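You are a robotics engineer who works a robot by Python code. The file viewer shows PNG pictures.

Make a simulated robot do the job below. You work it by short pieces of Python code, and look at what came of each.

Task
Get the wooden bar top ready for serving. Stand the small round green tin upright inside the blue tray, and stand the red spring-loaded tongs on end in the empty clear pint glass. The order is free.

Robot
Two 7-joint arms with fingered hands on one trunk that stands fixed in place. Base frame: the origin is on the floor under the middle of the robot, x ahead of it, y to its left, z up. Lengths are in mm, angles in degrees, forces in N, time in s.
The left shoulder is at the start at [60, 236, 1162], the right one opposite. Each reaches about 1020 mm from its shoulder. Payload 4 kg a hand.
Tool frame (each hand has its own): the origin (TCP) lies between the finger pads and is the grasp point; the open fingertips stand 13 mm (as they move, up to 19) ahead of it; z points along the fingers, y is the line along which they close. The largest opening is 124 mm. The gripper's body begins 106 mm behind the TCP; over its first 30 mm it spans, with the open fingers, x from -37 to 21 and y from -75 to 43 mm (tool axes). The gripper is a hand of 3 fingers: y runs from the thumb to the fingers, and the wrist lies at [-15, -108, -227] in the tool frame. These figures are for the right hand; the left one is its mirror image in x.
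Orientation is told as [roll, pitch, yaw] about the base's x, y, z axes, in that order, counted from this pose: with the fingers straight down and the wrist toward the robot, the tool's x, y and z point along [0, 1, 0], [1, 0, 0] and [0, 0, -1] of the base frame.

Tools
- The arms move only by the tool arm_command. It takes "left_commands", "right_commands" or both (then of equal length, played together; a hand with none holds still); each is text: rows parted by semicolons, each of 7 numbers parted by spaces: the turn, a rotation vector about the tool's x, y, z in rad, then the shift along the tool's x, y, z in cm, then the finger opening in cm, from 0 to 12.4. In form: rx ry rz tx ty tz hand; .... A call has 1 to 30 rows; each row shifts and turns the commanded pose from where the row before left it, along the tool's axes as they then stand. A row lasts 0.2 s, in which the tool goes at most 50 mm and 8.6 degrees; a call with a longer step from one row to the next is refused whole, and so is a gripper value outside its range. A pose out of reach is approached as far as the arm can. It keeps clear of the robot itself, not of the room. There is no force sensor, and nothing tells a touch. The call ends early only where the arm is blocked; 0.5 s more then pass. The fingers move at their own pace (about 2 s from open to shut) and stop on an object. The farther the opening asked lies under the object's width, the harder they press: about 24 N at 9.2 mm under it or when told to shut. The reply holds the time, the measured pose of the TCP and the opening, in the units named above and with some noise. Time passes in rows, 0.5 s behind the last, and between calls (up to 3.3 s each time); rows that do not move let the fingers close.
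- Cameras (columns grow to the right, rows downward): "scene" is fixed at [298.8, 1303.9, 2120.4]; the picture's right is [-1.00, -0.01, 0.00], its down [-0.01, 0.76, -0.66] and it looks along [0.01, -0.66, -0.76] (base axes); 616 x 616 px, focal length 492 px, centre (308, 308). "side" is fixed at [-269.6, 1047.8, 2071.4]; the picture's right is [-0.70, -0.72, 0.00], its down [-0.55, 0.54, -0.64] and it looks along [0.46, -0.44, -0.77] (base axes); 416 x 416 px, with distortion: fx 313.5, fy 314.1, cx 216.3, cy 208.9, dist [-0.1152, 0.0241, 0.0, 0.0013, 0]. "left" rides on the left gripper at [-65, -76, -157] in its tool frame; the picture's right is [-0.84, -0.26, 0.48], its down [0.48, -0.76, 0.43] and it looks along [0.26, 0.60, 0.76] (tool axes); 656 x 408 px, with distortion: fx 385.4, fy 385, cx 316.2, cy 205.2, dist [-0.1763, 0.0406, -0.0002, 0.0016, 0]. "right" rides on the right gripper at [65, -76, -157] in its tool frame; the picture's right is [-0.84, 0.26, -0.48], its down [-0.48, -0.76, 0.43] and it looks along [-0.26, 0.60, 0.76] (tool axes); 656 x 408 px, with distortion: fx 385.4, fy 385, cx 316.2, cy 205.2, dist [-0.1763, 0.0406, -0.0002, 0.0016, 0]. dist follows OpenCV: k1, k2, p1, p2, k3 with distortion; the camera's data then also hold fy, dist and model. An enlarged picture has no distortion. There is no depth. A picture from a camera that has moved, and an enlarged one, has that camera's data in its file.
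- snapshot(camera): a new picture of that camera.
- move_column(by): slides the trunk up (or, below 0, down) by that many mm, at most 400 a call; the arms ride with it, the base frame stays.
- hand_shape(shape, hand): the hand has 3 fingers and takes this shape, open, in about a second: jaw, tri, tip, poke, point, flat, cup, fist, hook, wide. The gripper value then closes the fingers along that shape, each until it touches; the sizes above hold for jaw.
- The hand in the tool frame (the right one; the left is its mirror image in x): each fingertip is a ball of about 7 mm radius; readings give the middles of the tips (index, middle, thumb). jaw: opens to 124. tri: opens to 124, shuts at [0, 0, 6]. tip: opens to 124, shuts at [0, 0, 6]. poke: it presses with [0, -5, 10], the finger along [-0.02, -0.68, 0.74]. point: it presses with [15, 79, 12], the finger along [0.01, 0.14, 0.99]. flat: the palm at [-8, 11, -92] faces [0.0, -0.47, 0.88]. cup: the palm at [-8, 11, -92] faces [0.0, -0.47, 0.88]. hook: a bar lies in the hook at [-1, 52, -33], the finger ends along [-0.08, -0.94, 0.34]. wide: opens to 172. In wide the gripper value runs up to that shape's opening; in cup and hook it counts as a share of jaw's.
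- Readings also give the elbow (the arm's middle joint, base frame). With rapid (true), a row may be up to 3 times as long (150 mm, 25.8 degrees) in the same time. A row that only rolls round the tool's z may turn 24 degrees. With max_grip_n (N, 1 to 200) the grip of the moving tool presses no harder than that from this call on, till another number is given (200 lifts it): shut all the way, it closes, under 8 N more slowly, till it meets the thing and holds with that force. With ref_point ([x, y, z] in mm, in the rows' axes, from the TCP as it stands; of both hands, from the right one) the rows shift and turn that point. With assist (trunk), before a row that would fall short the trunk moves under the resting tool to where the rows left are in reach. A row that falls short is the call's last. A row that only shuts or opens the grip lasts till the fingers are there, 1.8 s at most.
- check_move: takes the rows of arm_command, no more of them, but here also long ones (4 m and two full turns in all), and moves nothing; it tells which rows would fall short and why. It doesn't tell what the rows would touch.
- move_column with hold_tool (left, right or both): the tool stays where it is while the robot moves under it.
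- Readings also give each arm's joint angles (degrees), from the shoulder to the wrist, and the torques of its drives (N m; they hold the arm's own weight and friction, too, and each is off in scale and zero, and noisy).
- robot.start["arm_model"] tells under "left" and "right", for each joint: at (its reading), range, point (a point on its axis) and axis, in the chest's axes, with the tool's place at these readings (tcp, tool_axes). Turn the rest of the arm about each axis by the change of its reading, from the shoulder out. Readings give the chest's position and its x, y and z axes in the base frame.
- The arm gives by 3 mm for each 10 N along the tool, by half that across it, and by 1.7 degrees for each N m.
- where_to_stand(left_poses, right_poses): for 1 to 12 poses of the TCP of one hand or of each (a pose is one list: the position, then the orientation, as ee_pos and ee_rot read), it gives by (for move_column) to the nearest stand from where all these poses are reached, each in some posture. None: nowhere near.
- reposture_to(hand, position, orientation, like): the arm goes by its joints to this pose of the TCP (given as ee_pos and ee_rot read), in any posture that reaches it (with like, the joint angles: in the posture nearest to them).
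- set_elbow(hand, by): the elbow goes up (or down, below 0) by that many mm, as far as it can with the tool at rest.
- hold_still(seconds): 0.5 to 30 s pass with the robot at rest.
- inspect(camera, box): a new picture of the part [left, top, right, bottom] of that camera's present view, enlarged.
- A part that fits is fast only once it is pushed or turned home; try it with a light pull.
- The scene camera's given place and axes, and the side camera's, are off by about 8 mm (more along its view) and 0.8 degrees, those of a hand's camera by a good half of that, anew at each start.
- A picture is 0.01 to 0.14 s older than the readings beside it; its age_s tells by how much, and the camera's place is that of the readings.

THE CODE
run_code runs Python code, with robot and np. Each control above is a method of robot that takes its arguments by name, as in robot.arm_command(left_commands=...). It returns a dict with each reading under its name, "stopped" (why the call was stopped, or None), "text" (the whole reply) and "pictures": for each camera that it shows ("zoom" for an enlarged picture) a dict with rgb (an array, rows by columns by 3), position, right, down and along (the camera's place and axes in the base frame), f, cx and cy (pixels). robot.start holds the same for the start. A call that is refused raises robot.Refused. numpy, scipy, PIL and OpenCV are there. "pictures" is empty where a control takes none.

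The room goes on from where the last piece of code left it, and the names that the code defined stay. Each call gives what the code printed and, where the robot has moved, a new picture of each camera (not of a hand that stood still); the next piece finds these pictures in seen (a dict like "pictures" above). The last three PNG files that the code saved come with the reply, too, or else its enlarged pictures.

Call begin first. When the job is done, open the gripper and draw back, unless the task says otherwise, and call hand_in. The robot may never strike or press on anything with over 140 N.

Request:
begin()

```text
The code runs in /workdir/runs/start0.
time: 0.0
left_ee_pos: [265.4, 352.5, 1542.9]
left_ee_rot: [0.0, 0.0, -0.2]
left_grip_width: 123.6
left_shape: jaw
left_fingertips: [[-8.3, 68.4, 4.9], [8.7, 69.3, 5.2], [-0.2, -69.3, 2.1]]
left_joint angles: [10.0, -31.2, 14.6, 82.4, -11.5, 91.1, -5.8]
left_joint torques: [1.34, 1.27, 1.79, -6.17, 0.1, -0.78, -0.01]
left_elbow: [-110.0, 322.3, 1513.6]
right_ee_pos: [433.1, 84.4, 1422.1]
right_ee_rot: [-0.1, 0.1, -0.1]
right_grip_width: 123.4
right_shape: jaw
right_fingertips: [[7.6, 68.9, 6.1], [-9.4, 69.3, 4.7], [0.0, -68.6, 1.3]]
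right_joint angles: [-60.8, 16.5, -1.5, 82.1, -41.5, 79.5, 59.8]
right_joint torques: [-2.71, -8.08, 2.94, -6.8, -0.91, -0.52, 0.08]
right_elbow: [133.6, -239.2, 1555.3]
trunk travel left (down, up): [-525.0, 65.0]
chest position: [0.9, 1.2, 1161.5]
chest axes: [[1.0, -0.0004, -0.0003], [0.0004, 1.0, -0.0008], [0.0003, 0.0008, 1.0]]
at 0 s; pictures: scene, right, left, side
```

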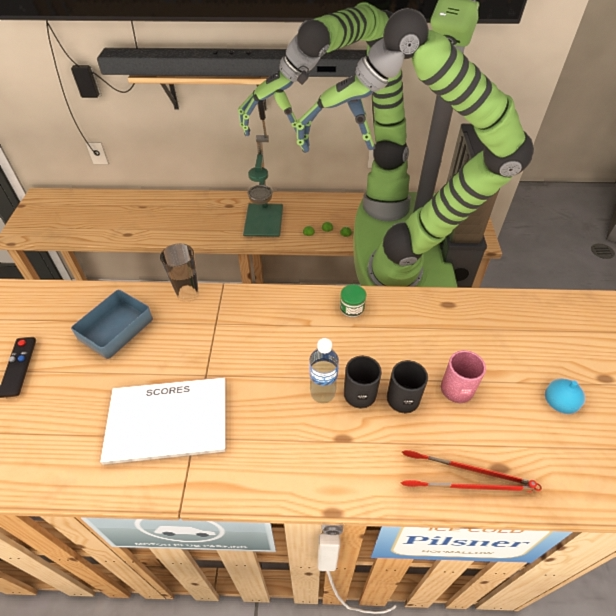

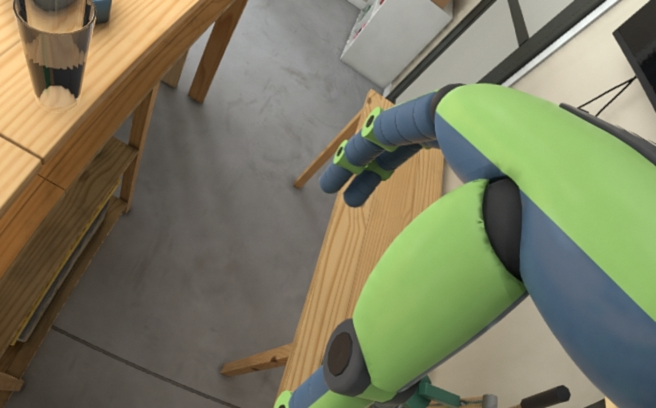

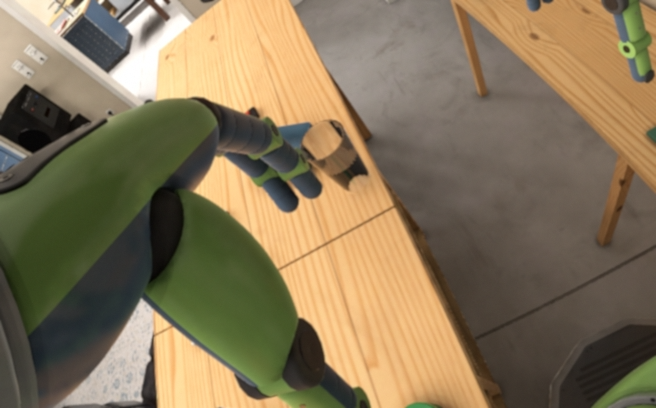

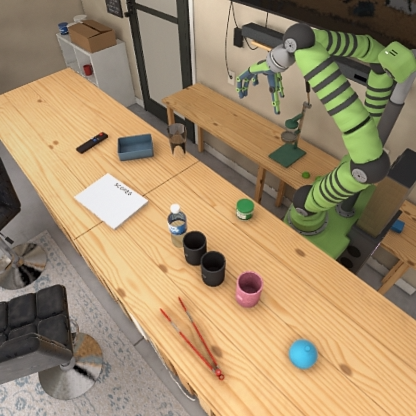

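```python
import json
print({k:v for k,v in robot.start.items() if k not in('pictures','text')})
for k,p in robot.start['pictures'].items():
    print(k,{a:(b if a!='rgb' else b.shape) for a,b in p.items()})
from PIL import Image
def save(p,name): Image.fromarray(p['rgb']).save(name)
r=robot.inspect(camera='scene',box=[380,420,560,520]); save(r['pictures']['zoom'],'a.png');zt=r['pictures']['zoom']
r=robot.inspect(camera='scene',box=[60,220,240,380]); save(r['pictures']['zoom'],'b.png');zg=r['pictures']['zoom']
r=robot.inspect(camera='scene',box=[290,270,450,430]); save(r['pictures']['zoom'],'c.png');zn=r['pictures']['zoom']
print({a:(b if a!='rgb' else b.shape) for a,b in zn.items()})
```

```text
{'stopped': None, 'time': 0.0, 'left_ee_pos': [265.4, 352.5, 1542.9], 'left_ee_rot': [0.0, 0.0, -0.2], 'left_grip_width': 123.6, 'left_shape': 'jaw', 'left_fingertips': [[-8.3, 68.4, 4.9], [8.7, 69.3, 5.2], [-0.2, -69.3, 2.1]], 'left_joint angles': [10.0, -31.2, 14.6, 82.4, -11.5, 91.1, -5.8], 'left_joint torques': [1.34, 1.27, 1.79, -6.17, 0.1, -0.78, -0.01], 'left_elbow': [-110.0, 322.3, 1513.6], 'right_ee_pos': [433.1, 84.4, 1422.1], 'right_ee_rot': [-0.1, 0.1, -0.1], 'right_grip_width': 123.4, 'right_shape': 'jaw', 'right_fingertips': [[7.6, 68.9, 6.1], [-9.4, 69.3, 4.7], [0.0, -68.6, 1.3]], 'right_joint angles': [-60.8, 16.5, -1.5, 82.1, -41.5, 79.5, 59.8], 'right_joint torques': [-2.71, -8.08, 2.94, -6.8, -0.91, -0.52, 0.08], 'right_elbow': [133.6, -239.2, 1555.3], 'trunk travel left (down, up)': [-525.0, 65.0], 'chest position': [0.9, 1.2, 1161.5], 'chest axes': [[1.0, -0.0004, -0.0003], [0.0004, 1.0, -0.0008], [0.0003, 0.0008, 1.0]], 'arm_model': {'left': {'at': [9.96, -31.25, 14.58, 82.38, -11.53, 91.08, -5.8], 'range': [[-129.0, 129.0], [-84.0, 118.0], [-147.0, 147.0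], [2.0, 147.0], [-164.0, 164.0], [-115.0, 115.0], [-172.0, 172.0]], 'point': [[59.7, 175.8, -161.2], [59.6, 234.7, 0.5], [-1.4, 259.5, 99.9], [-109.9, 320.4, 352.0], [-41.2, 340.0, 454.7], [156.5, 365.3, 609.8], [198.7, 365.3, 553.9]], 'axis': [[-0.0003, 0.3422, 0.9396], [-0.1729, 0.9255, -0.3371], [0.5112, -0.2082, -0.8339], [0.0446, 0.9753, -0.2162], [-0.7829, -0.1002, -0.614], [-0.0802, 0.995, -0.0601], [-0.6021, -0.0003, 0.7985]], 'slides': [False, False, False, False, False, False, False], 'tcp': [264.2, 350.3, 383.1], 'tool_axes': [[0.0005, 1.0, 0.0008], [1.0, -0.0005, 0.0003], [0.0003, 0.0008, -1.0]]}, 'right': {'at': [-60.82, 16.5, -1.53, 82.09, -41.52, 79.47, 59.83], 'range': [[-129.0, 129.0], [-84.0, 118.0], [-147.0, 147.0], [2.0, 147.0], [-164.0, 164.0], [-115.0, 115.0], [-172.0, 172.0]], 'point': [[59.7, -177.3, -161.5], [59.6, -236.5, 0.1], [76.1, -248.0, 117.7], [133.8, -240.7, 392.7], [196.5, -148.2, 449.0], [324.1, 66.4, 487.4], [366.2, 66.5, 431.5]], 'axis': [[0.0003, 0.3436, -0.9391], [-0.8732, 0.4579, 0.1672], [0.1381, -0.0966, 0.9857], [-0.8603, 0.4813, 0.1677], [0.505, 0.8496, 0.1521], [-0.6901, 0.5033, -0.5201], [0.6021, 0.0003, -0.7985]], 'slides': [False, False, False, False, False, False, False], 'tcp': [431.8, 81.6, 260.8], 'tool_axes': [[0.0005, 1.0, 0.0007], [1.0, -0.0005, 0.0003], [0.0003, 0.0007, -1.0]]}}}
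scene {'position': array([ 298.8, 1303.9, 2120.4]), 'right': array([-0.9999, -0.0146,  0.    ]), 'down': array([-0.011 ,  0.7554, -0.6551]), 'along': array([ 0.0096, -0.6551, -0.7555]), 'f': 491.6, 'cx': 308.0, 'cy': 308.0, 'age_s': 0.028, 'rgb': (616, 616, 3)}
right {'position': array([ 356.4,  147.5, 1578.5]), 'right': array([ 0.257 , -0.8373,  0.4825]), 'down': array([-0.7611, -0.483 , -0.4329]), 'along': array([ 0.5956, -0.2559, -0.7614]), 'f': 385.4, 'cx': 316.2, 'cy': 205.2, 'fy': 385.0, 'dist': array([-0.1763,  0.0406, -0.0002,  0.0016,  0.    ]), 'model': 'radial', 'age_s': 0.032, 'rgb': (408, 656, 3)}
left {'position': array([ 191. ,  287.5, 1702.5]), 'right': array([-0.257 , -0.8383, -0.4809]), 'down': array([-0.759 ,  0.4831, -0.4366]), 'along': array([ 0.5984,  0.2529, -0.7603]), 'f': 385.4, 'cx': 316.2, 'cy': 205.2, 'fy': 385.0, 'dist': array([-0.1763,  0.0406, -0.0002,  0.0016,  0.    ]), 'model': 'radial', 'age_s': 0.042, 'rgb': (408, 656, 3)}
side {'position': array([-269.6, 1047.8, 2071.4]), 'right': array([-0.6953, -0.7187,  0.    ]), 'down': array([-0.5535,  0.5355, -0.6379]), 'along': array([ 0.4584, -0.4435, -0.7701]), 'f': 313.5, 'cx': 216.3, 'cy': 208.9, 'fy': 314.1, 'dist': array([-0.1152,  0.0241,  0.    ,  0.0013,  0.    ]), 'model': 'radial', 'age_s': 0.027, 'rgb': (416, 416, 3)}
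{'position': array([ 298.8, 1303.9, 2120.4]), 'right': array([-0.9999, -0.0146,  0.    ]), 'down': array([-0.011 ,  0.7554, -0.6551]), 'along': array([ 0.0096, -0.6551, -0.7555]), 'f': 1892.8, 'cx': 69.3, 'cy': 146.3, 'age_s': 0.028, 'rgb': (616, 616, 3)}
at 0 s; pictures: a.png, b.png, c.png
```

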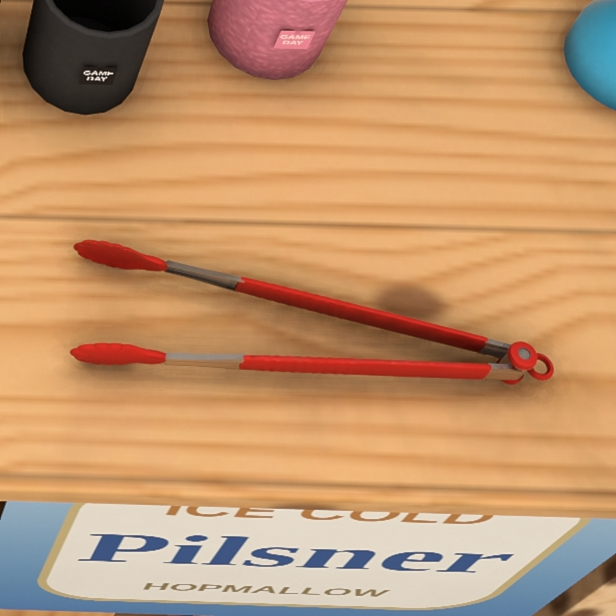

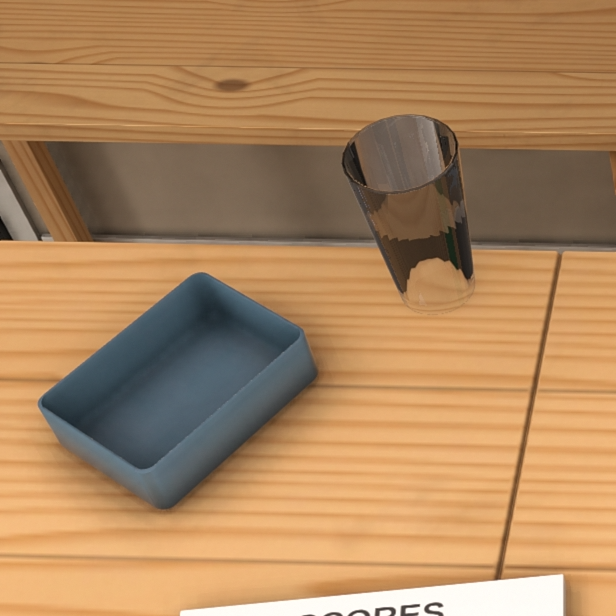

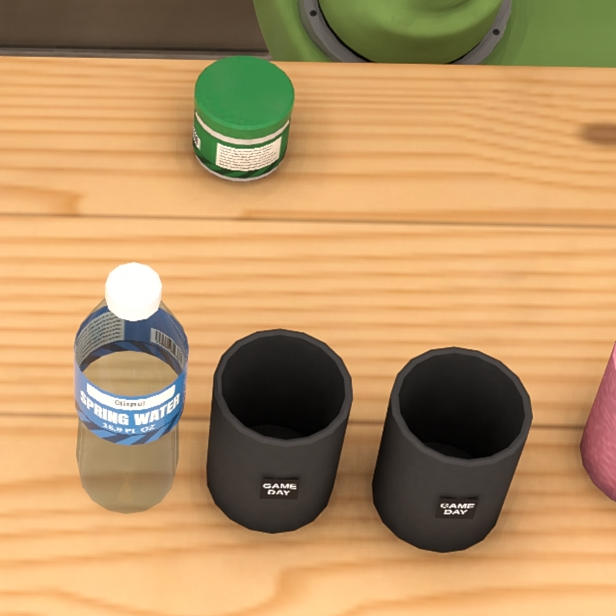

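```python
r=robot.inspect(camera='side',box=[145,285,245,385]); save(r['pictures']['zoom'],'a.png');st=r['pictures']['zoom']
r=robot.inspect(camera='side',box=[105,100,205,200]); save(r['pictures']['zoom'],'b.png');sg=r['pictures']['zoom']
r=robot.inspect(camera='side',box=[160,190,270,300]); save(r['pictures']['zoom'],'c.png');sn=r['pictures']['zoom']
print({a:(b if a!='rgb' else b.shape) for a,b in sn.items()})
```

```text
{'position': array([-269.6, 1047.8, 2071.4]), 'right': array([-0.6953, -0.7187,  0.    ]), 'down': array([-0.5535,  0.5355, -0.6379]), 'along': array([ 0.4584, -0.4435, -0.7701]), 'f': 1170.2, 'cx': 213.1, 'cy': 71.3, 'age_s': 0.027, 'rgb': (416, 416, 3)}
at 0 s; pictures: a.png, b.png, c.png
```

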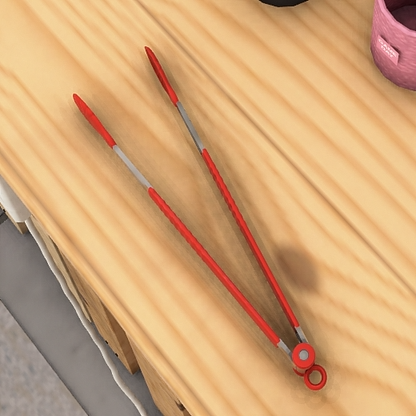

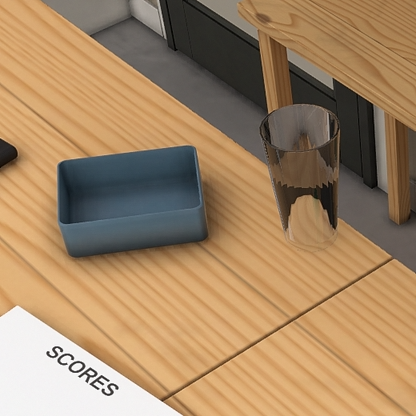

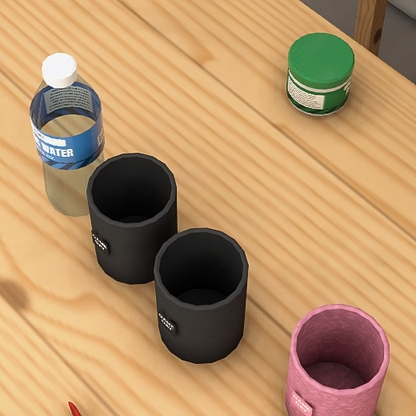

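```python
import cv2
from scipy.spatial.transform import Rotation as Rot
np.set_printoptions(precision=1,suppress=True,linewidth=160)
def ray(p,u,v):
    fx=p['f'];fy=p.get('fy',fx)
    if p.get('dist') is not None:
        K=np.array([[fx,0,p['cx']],[0,fy,p['cy']],[0,0,1]])
        x,y=cv2.undistortPointsIter(np.array([[[u,v]]],float),K,np.array(p['dist']),None,None,(3,100,1e-9))[0,0]
    else: x=(u-p['cx'])/fx;y=(v-p['cy'])/fy
    d=x*np.array(p['right'])+y*np.array(p['down'])+np.array(p['along'])
    return np.array(p['position'],float),d/np.linalg.norm(d)
def proj(p,P):
    P=np.atleast_2d(np.array(P,float))-p['position']
    x=P@p['right']/(P@p['along']);y=P@p['down']/(P@p['along'])
    if p.get('dist') is not None:
        k1,k2,p1,p2,k3=p['dist'];r2=x*x+y*y;s=1+k1*r2+k2*r2**2+k3*r2**3
        x,y=x*s+2*p1*x*y+p2*(r2+2*x*x),y*s+p1*(r2+2*y*y)+2*p2*x*y
    return np.c_[x*p['f']+p['cx'],y*p.get('fy',p['f'])+p['cy']]
def tri(*obs):
    A=np.zeros((3,3));b=np.zeros(3);rs=[ray(*o) for o in obs]
    for o,d in rs:
        M=np.eye(3)-np.outer(d,d);A+=M;b+=M@o
    P=np.linalg.solve(A,b)
    return P,np.array([np.linalg.norm(np.cross(P-o,d)) for o,d in rs])
def onz(p,u,v,z):
    o,d=ray(p,u,v);return o+d*(z-o[2])/d[2]
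for n,o in dict(
 tipA=((zt,74,246),(st,146,46)),tipB=((zt,71,352),(st,74,94)),hinge=((zt,523,354),(st,303,355)),ring=((zt,541,366),(st,315,377)),
 glasstop=((zg,401,153),(sg,300,128)),glassbot=((zg,438,287),(sg,312,229)),
 tray1=((zg,200,272),(sg,194,146)),tray2=((zg,303,330),(sg,202,208)),tray3=((zg,148,472),(sg,60,226)),tray4=((zg,39,404),(sg,58,162)),
 tintop=((zn,244,90),(sn,321,57)),cap=((zn,133,286),(sn,60,66)),k1=((zn,283,385),(sn,131,188)),k2=((zn,460,405),(sn,201,267)),
 seam=((zg,560,251),(sg,392,258))).items():
    print(n,*tri(*o))
```

```text
tipA [ 109.1  849.6 1140.4] [2.3 2.3]
tipB [ 118.   915.4 1139.6] [2.3 2.3]
hinge [-141.1  917.9 1154.7] [3.2 3.2]
ring [-154.8  920.  1143.1] [3.5 3.5]
glasstop [ 639.4  402.1 1274.4] [3. 3.]
glassbot [ 638.2  404.3 1136.2] [0. 0.]
tray1 [ 806.4  434.7 1179. ] [3.1 3.1]
tray2 [ 714.9  491.2 1176.1] [4.4 4.4]
tray3 [ 791.7  623.4 1179.5] [2.8 2.8]
tray4 [ 886.   565.6 1181.2] [2.3 2.3]
tintop [ 194.5  449.7 1191.6] [1.9 1.9]
cap [ 274.1  701.6 1314.7] [0.9 0.9]
k1 [ 187.5  704.8 1227.4] [0.8 0.8]
k2 [  89.3  715.2 1226.2] [1.4 1.4]
seam [ 545.6  365.1 1132.6] [3.7 3.7]
at 0 s; pictures: none, as the robot has not moved
```

```python
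R0=np.array([[0,1,0],[1,0,0],[0,0,-1]],float).T
def rpy2R(e): return Rot.from_euler('xyz',e,degrees=True).as_matrix()@R0
def R2rpy(R): return Rot.from_matrix(R@R0.T).as_euler('xyz',degrees=True)
S={'r':robot.start}
def upd(r):
    S['r']={**S['r'],**r}
    return r
def pose(h='left'):
    r=S['r'];return np.array(r[h+'_ee_pos'],float),rpy2R(r[h+'_ee_rot'])
def mkrows(p0,Ra,wps,g,step=30,ang=6):
    rows=[]
    for p1,Rb in wps:
        p1=np.array(p1,float)
        rv=Rot.from_matrix(Ra.T@Rb).as_rotvec()
        n=int(max(1,np.ceil(np.linalg.norm(p1-p0)/step),np.ceil(np.degrees(np.linalg.norm(rv))/ang)))
        Rc=Ra.copy()
        for i in range(n):
            t=Rc.T@(p1-p0)/n/10
            rows.append(list(rv/n)+list(t)+[g/10])
            Rc=Rc@Rot.from_rotvec(rv/n).as_matrix()
        p0,Ra=p1,Rb
    return rows
def txt(rows): return '; '.join(' '.join('%.5f'%x for x in r) for r in rows)
G={'left':124,'right':124}
def show(h='left'):
    r=S['r']
    print(h,'t',r['time'],'pos',r[h+'_ee_pos'],'rot',r[h+'_ee_rot'],'w',r[h+'_grip_width'],'elbow',r[h+'_elbow'],'q',r[h+'_joint angles'],'stopped',r['stopped'],'chest',r['chest position'][2])
def go(wps,h='left',g=None,step=30,ang=6,**kw):
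    if g is not None: G[h]=g
    p,R=pose(h);rows=mkrows(p,R,wps,G[h],step,ang)
    for i in range(0,len(rows),30):
        r=upd(robot.arm_command(**{h+'_commands':txt(rows[i:i+30])},**kw))
        if r['stopped']: print(r['text']);break
    show(h);return r
def chk(wps,h='left',start=None,step=80,ang=15):
    p,R=pose(h);rows=mkrows(p,R,wps,G[h],step,ang)
    r=robot.check_move(**{h+'_commands':txt(rows)});print(len(rows),r['text']);return r
def grip(g,h='left',**kw):
    G[h]=g
    r=upd(robot.arm_command(**{h+'_commands':txt([[0]*6+[g/10]]*2)},**kw));show(h);print(r[h+'_fingertips']);return r
AM=robot.start['arm_model']
def fk(q,h='left'):
    m=AM[h];R=np.eye(3);t=np.zeros(3);pts=[]
    for i in range(7):
        a=np.array(m['axis'][i]);p=np.array(m['point'][i])
        pts.append(R@p+t)
        Ri=Rot.from_rotvec(a/np.linalg.norm(a)*np.radians(q[i]-m['at'][i])).as_matrix()
        t=R@(p-Ri@p)+t;R=R@Ri
    c=np.array(S['r']['chest position'])
    return R@np.array(m['tcp'])+t+c,R@np.array(m['tool_axes']).T,np.array(pts)+c
r=upd(robot.move_column(by=60));print(r['text'])
def Rside(a):
    a=np.radians(a);z=np.array([np.cos(a),np.sin(a),0]);x=np.array([0,0,-1.]);return np.c_[x,np.cross(z,x),z]
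for P in ([194,450,1175,0,0,60],[194,450,1175,0,0,0],[800,528,1175,0,0,60],[20,895,1152,0,0,83],[639,403,1320,*R2rpy(Rside(-20))],[639,403,1490,*R2rpy(Rside(-20))]):
    print(P,robot.where_to_stand(left_poses=[[float(x) for x in P]])['text'])
```

```text
time: 1.5
left_ee_pos: [266.2, 352.5, 1602.3]
left_ee_rot: [-0.1, 0.1, -0.2]
left_grip_width: 123.6
left_shape: jaw
left_fingertips: [[-8.3, 68.4, 4.9], [8.7, 69.3, 5.2], [-0.2, -69.3, 2.1]]
left_joint angles: [9.8, -31.3, 14.5, 82.5, -11.6, 91.0, -5.7]
left_joint torques: [1.33, 1.6, 1.8, -6.3, 0.05, -0.75, -0.02]
left_elbow: [-109.8, 323.0, 1572.0]
right_ee_pos: [432.6, 83.9, 1480.3]
right_ee_rot: [-0.2, 0.1, -0.1]
right_grip_width: 123.4
right_shape: jaw
right_fingertips: [[7.6, 68.9, 6.1], [-9.4, 69.3, 4.7], [0.0, -68.6, 1.3]]
right_joint angles: [-60.6, 16.5, -1.2, 82.3, -41.7, 79.5, 60.0]
right_joint torques: [-3.27, -8.23, 2.9, -6.86, -0.86, -0.47, 0.04]
right_elbow: [134.8, -241.0, 1615.3]
trunk travel left (down, up): [-585.0, 5.0]
chest position: [-0.1, 0.3, 1221.7]
chest axes: [[1.0, 0.0, -0.0004], [0.0, 1.0, -0.0008], [0.0004, 0.0008, 1.0]]
[194, 450, 1175, 0, 0, 60] by: -100.0
[194, 450, 1175, 0, 0, 0] by: -100.0
[800, 528, 1175, 0, 0, 60] by: 0.0
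[20, 895, 1152, 0, 0, 83] by: 0.0
[639, 403, 1320, np.float64(-90.0), np.float64(1.2722218725854067e-14), np.float64(70.00000000000001)] by: 0.0
[639, 403, 1490, np.float64(-90.0), np.float64(1.2722218725854067e-14), np.float64(70.00000000000001)] by: 0.0
at 1 s; pictures: scene, right, left, side
```

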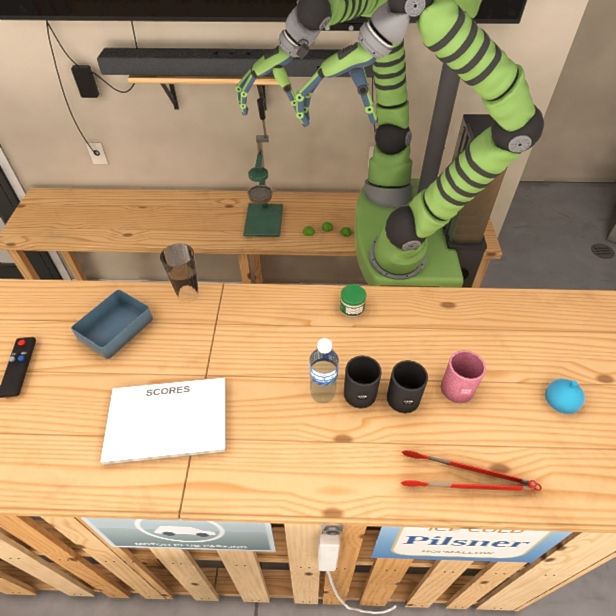

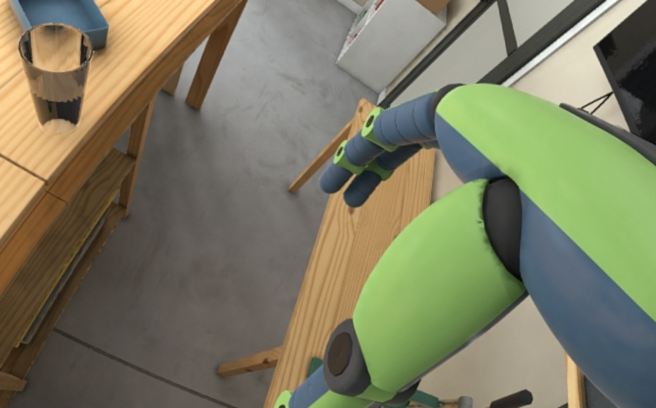

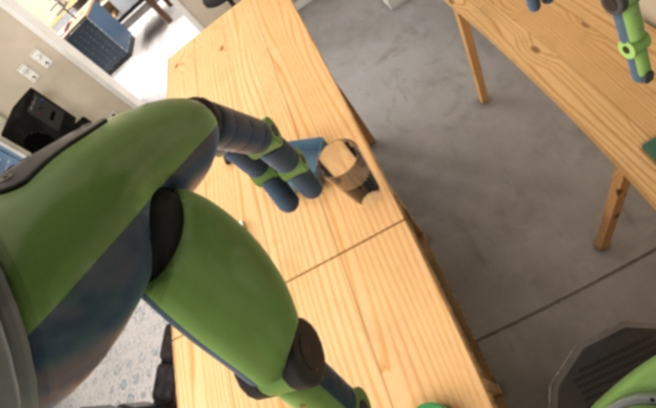

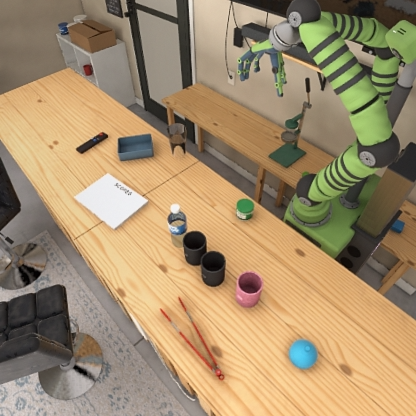

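```python
from scipy.optimize import least_squares
def ik(P,R,q0,h='left',dz=0,w=0.02):
    lo,hi=np.array(AM[h]['range']).T
    def f(q):
        p,Rq,_=fk(q,h);return np.r_[p+[0,0,dz]-P,300*Rot.from_matrix(Rq@R.T).as_rotvec(),w*(q-q0)]
    s=least_squares(f,np.clip(q0,lo+3,hi-3),bounds=(lo+2,hi-2))
    return s.x,np.linalg.norm(s.fun[:6]),fk(s.x,h)[2]+[0,0,dz]
q0=np.array(S['r']['left_joint angles'])
print(fk(q0))
for dz in(0,-60):
  for yaw in(-60,-45,-30,0,30,60):
    q,e,pts=ik(np.array([194,450,1168]),rpy2R([0,0,yaw]),q0,dz=dz);print(dz,yaw,q,round(e,1),pts[3],pts[5])
for yaw in(-45,-30,0):
    chk([([194,450,1400],rpy2R([0,0,yaw])),([194,450,1168],rpy2R([0,0,yaw]))])
```

```text
(array([ 264.1,  350.6, 1604.4]), array([[-0.,  1.,  0.],
       [ 1.,  0.,  0.],
       [ 0.,  0., -1.]]), array([[  59.6,  176.1, 1060.5],
       [  59.5,  235. , 1222.2],
       [  -1.6,  259.9, 1321.5],
       [-110.4,  321.1, 1573.4],
       [ -41.6,  340.6, 1676.1],
       [ 156.2,  365.7, 1831. ],
       [ 198.4,  365.7, 1775.2]]))
0 -60 [-35.2 -65.6 -48.3 134.3 -31.5  80.1 -60.9] 0.0 [-210.8  512.1 1321.1] [ 153.2  550.8 1394.7]
0 -45 [-26.8 -64.  -46.3 137.2 -31.8  71.  -53.4] 0.0 [-236.2  473.1 1346.6] [ 128.6  536.8 1394.7]
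0 -30 [-17.9 -62.2 -43.7 140.6 -32.3  61.6 -45. ] 0.0 [-254.2  429.3 1375.5] [ 108.3  516.9 1394.7]
0 0 [ -7.6 -61.  -37.3 145.  -40.5  50.8 -16.6] 15.0 [-267.1  373.9 1405.6] [  90.5  481.6 1402.8]
0 30 [ -3.5 -56.2 -30.1 145.  -52.9  51.4  21.2] 48.0 [-250.5  356.5 1443. ] [ 108.4  458.4 1427.2]
0 60 [ 13.2 -43.4 -15.2 145.  -55.9  51.3  55.6] 64.9 [-182.1  299.4 1533.8] [ 159.   422.1 1444.5]
-60 -60 [-33.8 -61.2 -41.2 128.9 -24.3  83.9 -60.4] 0.0 [-203.8  504.2 1295.7] [ 153.2  550.8 1394.7]
-60 -45 [-25.2 -60.4 -38.6 131.7 -24.6  75.5 -53. ] 0.0 [-229.2  464.6 1315.7] [ 128.6  536.8 1394.7]
-60 -30 [-16.5 -59.8 -35.4 134.8 -25.3  67.3 -44.4] 0.0 [-247.9  421.1 1336.8] [ 108.3  516.9 1394.7]
-60 0 [  2.5 -57.7 -26.7 141.6 -27.1  51.8 -24. ] 0.0 [-258.2  321.4 1388.5] [  86.4  465.1 1394.7]
-60 30 [ 15.3 -55.4 -15.9 145.  -36.4  45.7   9.4] 12.1 [-238.4  257.2 1427.6] [  96.9  420.1 1404.5]
-60 60 [ 18.8 -50.2  -5.1 145.  -49.9  54.3  52.3] 26.7 [-207.3  250.8 1459.2] [ 138.7  385.1 1418.2]
6 every row is in reach
left fingertips at the last pose, as now bent (base frame): [[236.0, 395.0, 1165.0], [248.0, 407.0, 1165.0], [144.0, 498.0, 1168.0]]
6 every row is in reach
left fingertips at the last pose, as now bent (base frame): [[249.0, 408.0, 1165.0], [257.0, 423.0, 1165.0], [133.0, 484.0, 1168.0]]
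6 left hand would fall short: row 6 (row 6: joint 4 at its end (1 is at the shoulder); short by 11.0 mm and 0.0 degrees; the last pose is in reach with the trunk moved by -50.0 mm; with assist the robot looks for a place from which the rows are in reach)
left fingertips at the last pose, as now bent (base frame): [[262.0, 442.0, 1165.0], [262.0, 459.0, 1166.0], [124.0, 449.0, 1168.0]]
at 1 s; pictures: scene, side
```

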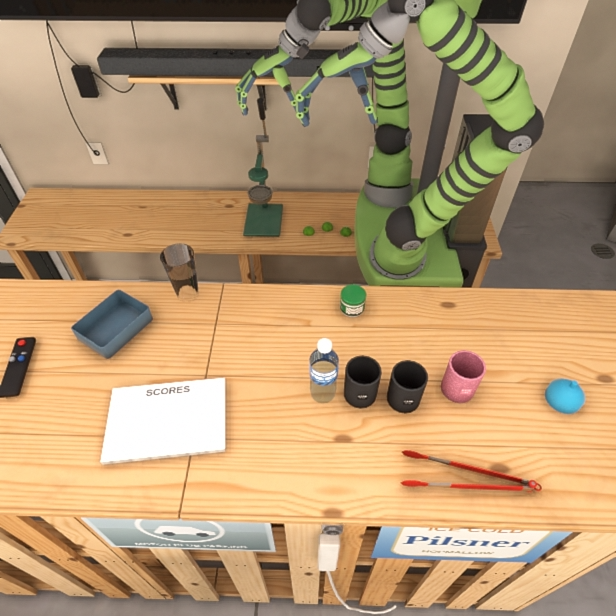

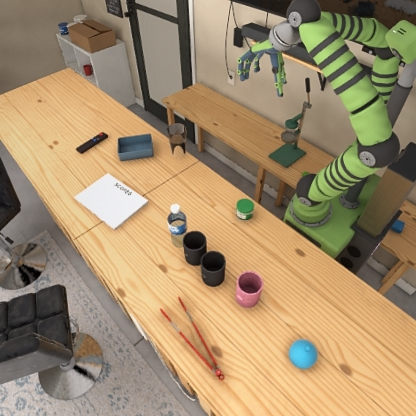

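```python
Rt=rpy2R([0,0,-30])
r=go([([194,450,1450],Rt),([194,450,1300],Rt)]);L1=r['pictures']['left']
chk([([480,20,1330],rpy2R([0,0,70]))],h='right')
```

```text
left t 5.1 pos [192.0, 450.4, 1301.0] rot [0.2, -0.1, -29.8] w 123.6 elbow [-236.3, 389.6, 1441.7] q [-10.4, -54.6, -26.8, 126.4, -15.6, 73.1, -47.4] stopped None chest 1221.7
Traceback (most recent call last):
  File "code6", line 3, in <module>
    r=go([([194,450,1450],Rt),([194,450,1300],Rt)]);L1=r['pictures']['left']
                                                       ~~~~~~~~~~~~~^^^^^^^^
KeyError: 'left'
at 5 s; pictures: scene, left, side
```

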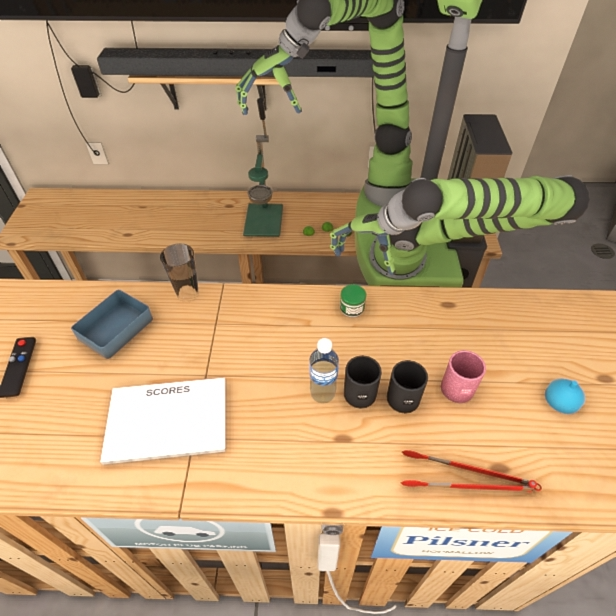

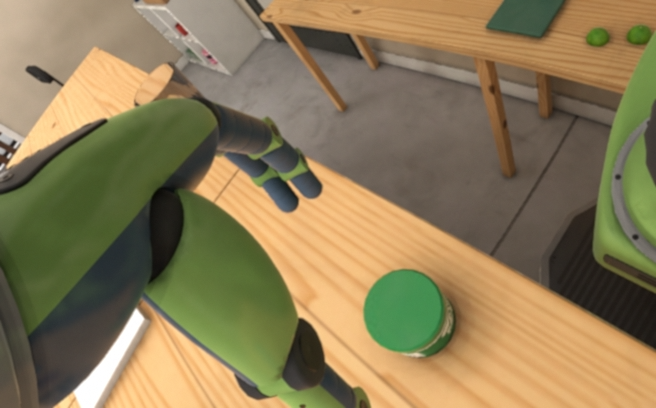

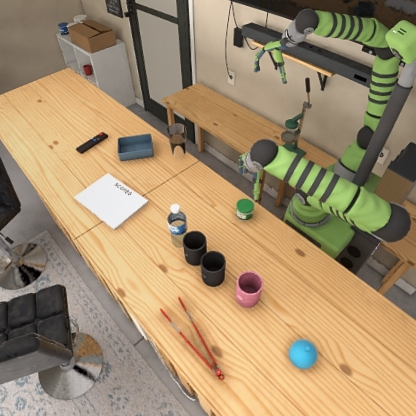

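```python
from PIL import ImageDraw
L1=seen['left']
def tips(h='left'):
    p,R=pose(h);return np.array(S['r'][h+'_fingertips'])@R.T+p
def zoom(cam,P,half,name=None,marks=None,base=None):
    b=base or robot.snapshot(camera=cam)['pictures'][cam]
    u,v=proj(b,P)[0];H,W=b['rgb'].shape[:2]
    box=[int(max(0,u-half)),int(max(0,v-half)),int(min(W,u+half)),int(min(H,v+half))]
    z=robot.inspect(camera=cam,box=box)['pictures']['zoom']
    if name: mark(z,marks,name)
    return z
def mark(z,marks,name):
    im=Image.fromarray(z['rgb']);d=ImageDraw.Draw(im)
    if marks is not None:
        for u,v in proj(z,marks): d.ellipse([u-1.5,v-1.5,u+1.5,v+1.5],fill=(255,0,255))
    im.save(name)
def circ(c,r,n=24): 
    a=np.linspace(0,2*np.pi,n,endpoint=False);return np.array(c)+r*np.c_[np.cos(a),np.sin(a),0*a]
print(tri((L1,404,311),(zn,244,90),(sn,321,57)))
print(onz(L1,404,311,1190))
M=np.r_[tips(),circ([194.5,449.7,1191],33),circ([194.5,449.7,1133],33)]
z1=zoom('left',[194,450,1220],130,'a.png',M)
z2=zoom('scene',[194,450,1240],60,'b.png',M)
z3=zoom('side',[194,450,1240],50,'c.png',M)
```

```text
(array([ 198.8,  438.3, 1180.5]), array([5.6, 5.2, 5.3]))
[ 199.2  434.1 1190. ]
at 5 s; pictures: a.png, b.png, c.png
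```

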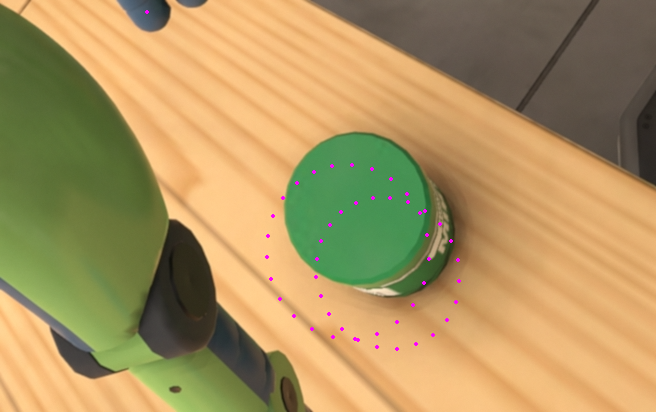

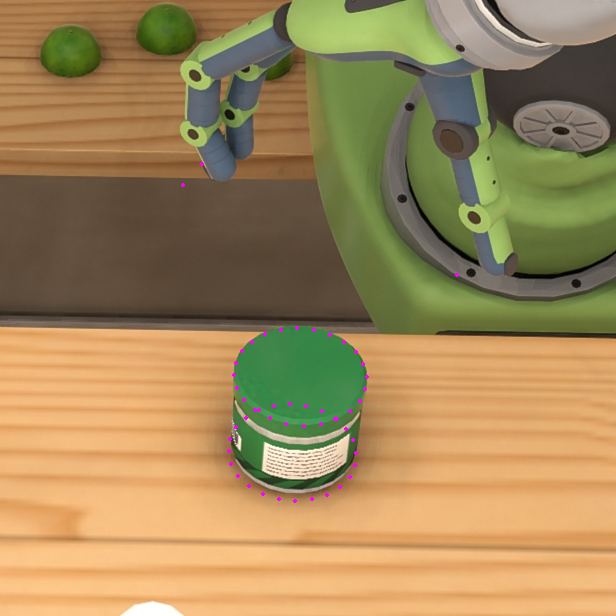

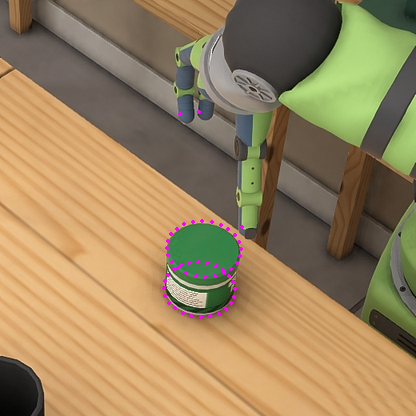

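```python
T1=tips()
zl1=zoom('left',T1[0],60,'a.png',T1)
print(proj(zl1,T1))
chk([([500,60,1330],rpy2R([0,0,60]))],h='right')
```

```text
[[ 329.6  208.2]
 [ 248.5  253. ]
 [ 565.8 1162.8]]
5 every row is in reach
right fingertips at the last pose, as now bent (base frame): [[528.0, 123.0, 1326.0], [542.0, 114.0, 1326.0], [466.0, -1.0, 1328.0]]
at 5 s; pictures: scene, side, a.png
```

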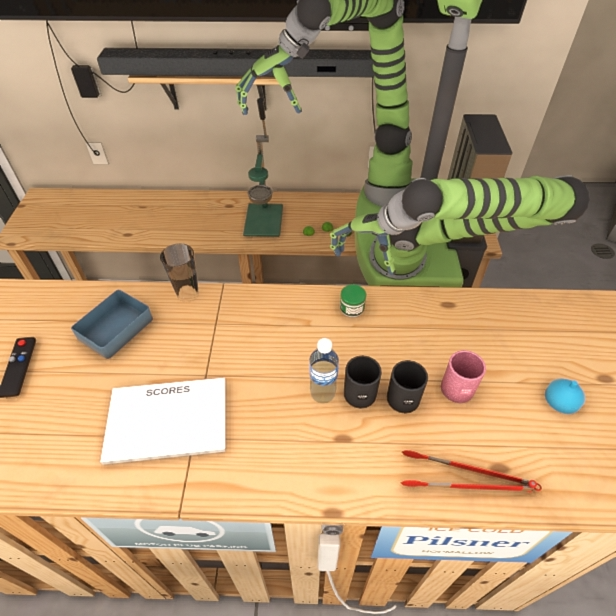

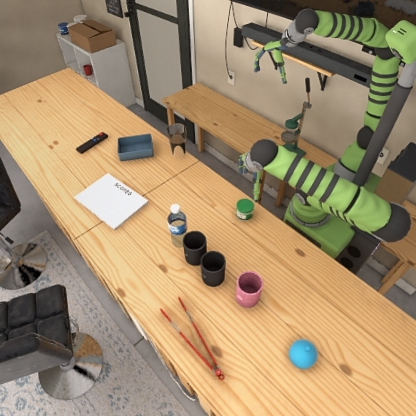

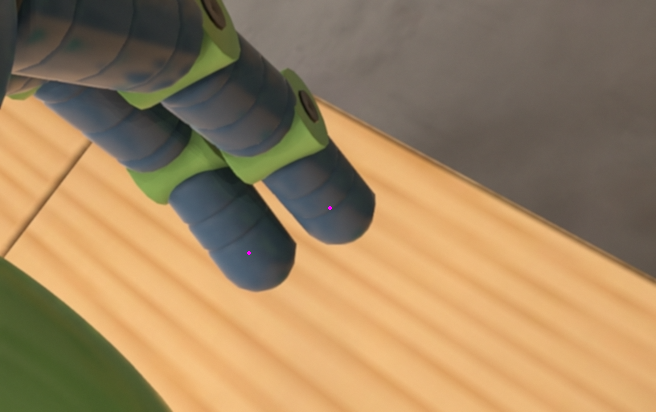

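```python
go([([520,100,1330],rpy2R([0,0,55]))],h='right')
TR=tips('right')
R1=robot.snapshot(camera='right')['pictures']['right']
z4=zoom('scene',TR.mean(0),50,'a.png',TR);print(proj(z4,TR))
z5=zoom('side',TR.mean(0),35,'b.png',TR);print(proj(z5,TR))
print(proj(R1,TR))
```

```text
right t 8.0 pos [520.2, 100.3, 1330.3] rot [0.2, -0.2, 54.8] w 123.5 elbow [211.9, -264.7, 1591.0] q [-30.9, 21.1, 10.9, 94.6, -12.5, 42.2, -10.5] stopped None chest 1221.7
[[255.1 367.7]
 [226.  352.4]
 [441.1 215.3]]
[[149.9 225.5]
 [145.3 211.7]
 [324.8 199.7]]
[[329.5 184.6]
 [354.6 197.2]
 [269.1 443. ]]
at 8 s; pictures: scene, right, side, a.png, b.png
```

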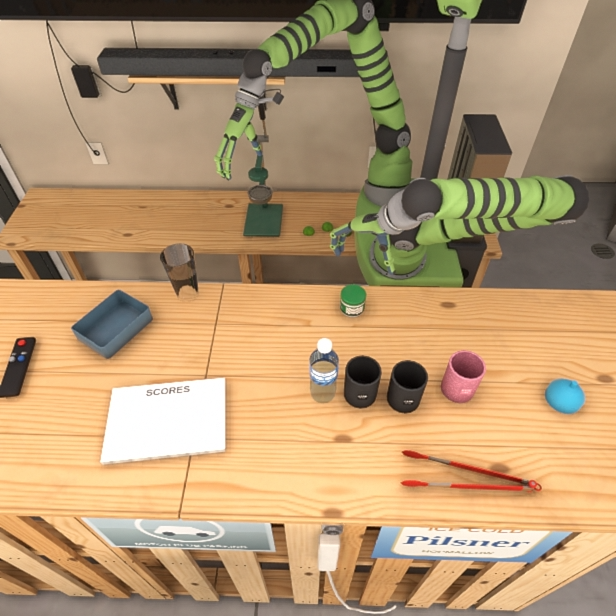

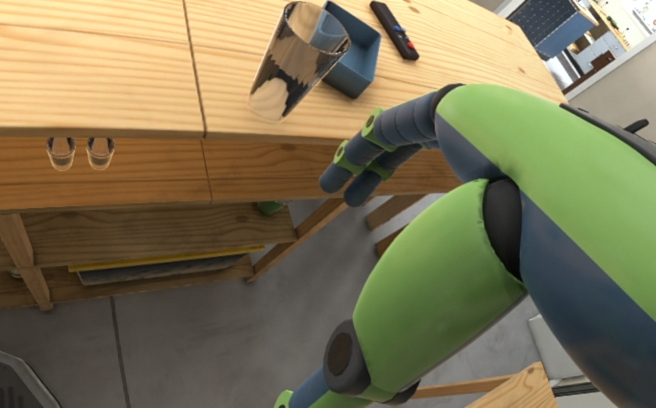

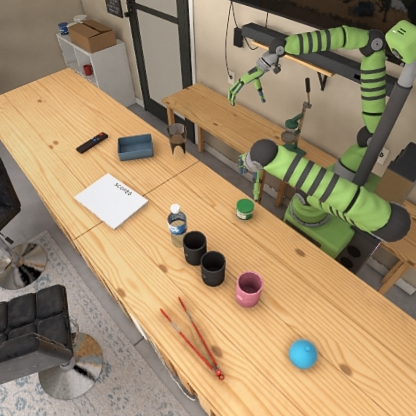

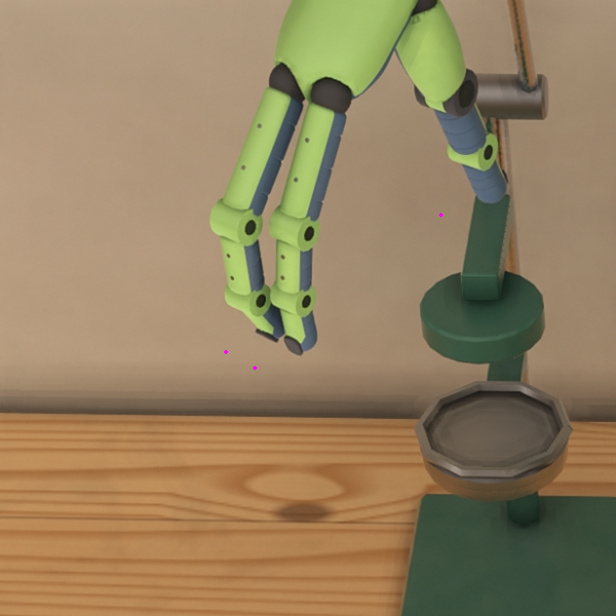

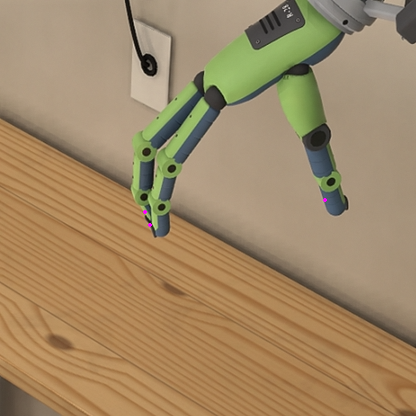

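```python
zr1=robot.inspect(camera='right',box=[180,0,440,162])['pictures']['zoom'];save(zr1,'a.png')
go([([290,470,1290],rpy2R([0,0,30]))])
L2=robot.snapshot(camera='left')['pictures']['left'];T2=tips()
z6=zoom('scene',T2.mean(0),50,'b.png',T2);print(proj(z6,T2))
z7=zoom('side',T2.mean(0),35,'c.png',T2);print(proj(z7,T2))
```

```text
left t 11.0 pos [290.8, 468.7, 1290.5] rot [0.1, 0.3, 29.9] w 123.6 elbow [-132.0, 252.3, 1567.8] q [28.1, -39.3, -1.5, 133.5, -22.3, 39.7, 5.5] stopped None chest 1221.7
[[194.3 337.9]
 [213.  367.4]
 [512.  222.9]]
[[144.1 188.1]
 [134.4 206.7]
 [360.2 236.8]]
at 11 s; pictures: scene, left, side, a.png, b.png, c.png
```

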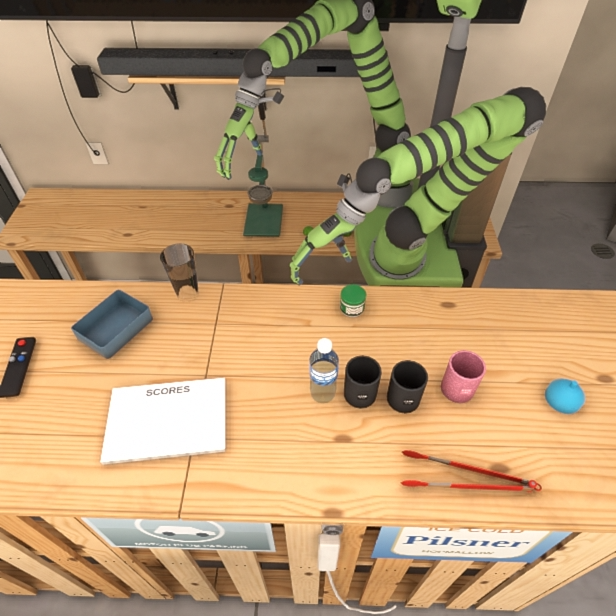

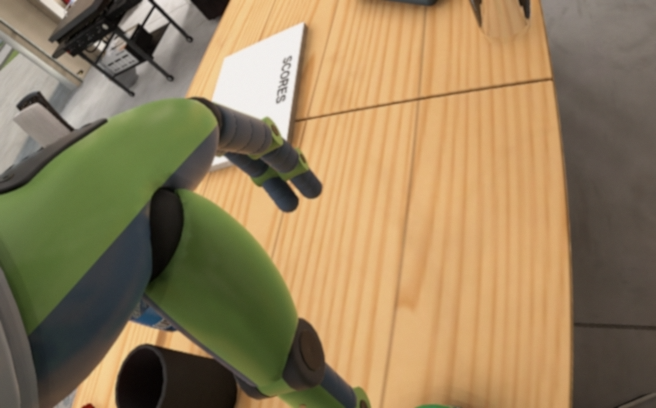

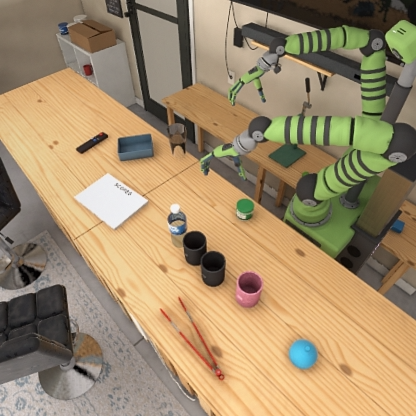

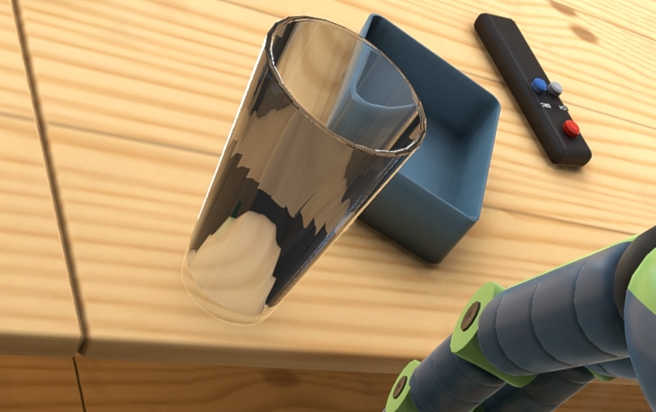

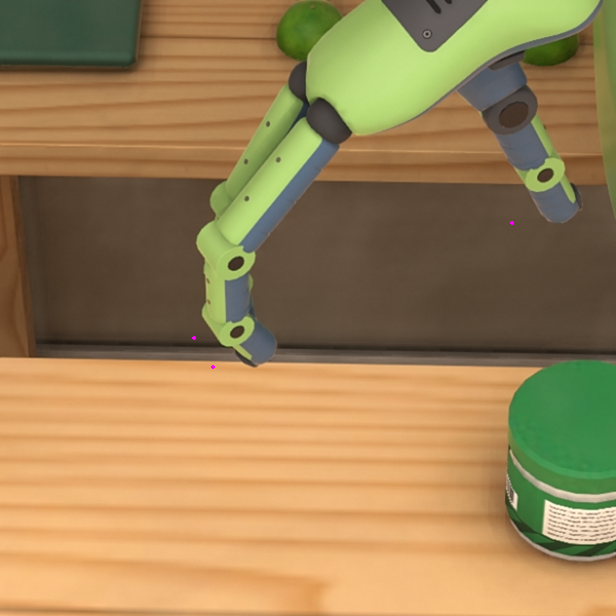

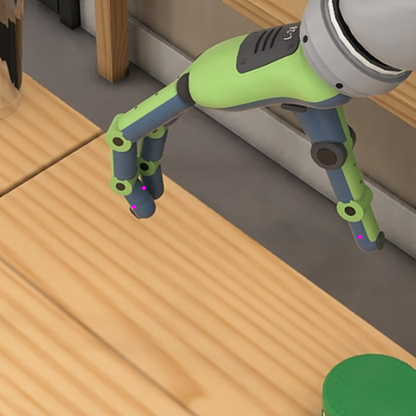

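```python
go([([400,500,1420],rpy2R([0,0,20])),([620,520,1420],rpy2R([0,0,10]))])
L3=robot.snapshot(camera='left')['pictures']['left'];T3=tips()
zl3=zoom('left',[740,470,1180],130,'a.png')
z8=zoom('scene',T3.mean(0),55,'b.png',T3);print(proj(z8,T3))
z9=zoom('side',T3.mean(0),35,'c.png',T3);print(proj(z9,T3))
```

```text
left t 14.4 pos [618.8, 521.3, 1422.7] rot [0.0, -0.2, 10.1] w 123.7 elbow [160.1, 395.5, 1574.2] q [16.7, 9.8, 2.6, 68.6, -15.0, 59.3, -8.3] stopped None chest 1221.9
[[186.9 311.7]
 [181.3 342.6]
 [553.1 282.2]]
[[173.8 187.5]
 [154.6 199. ]
 [319.7 260.6]]
at 14 s; pictures: scene, left, side, a.png, b.png, c.png
```

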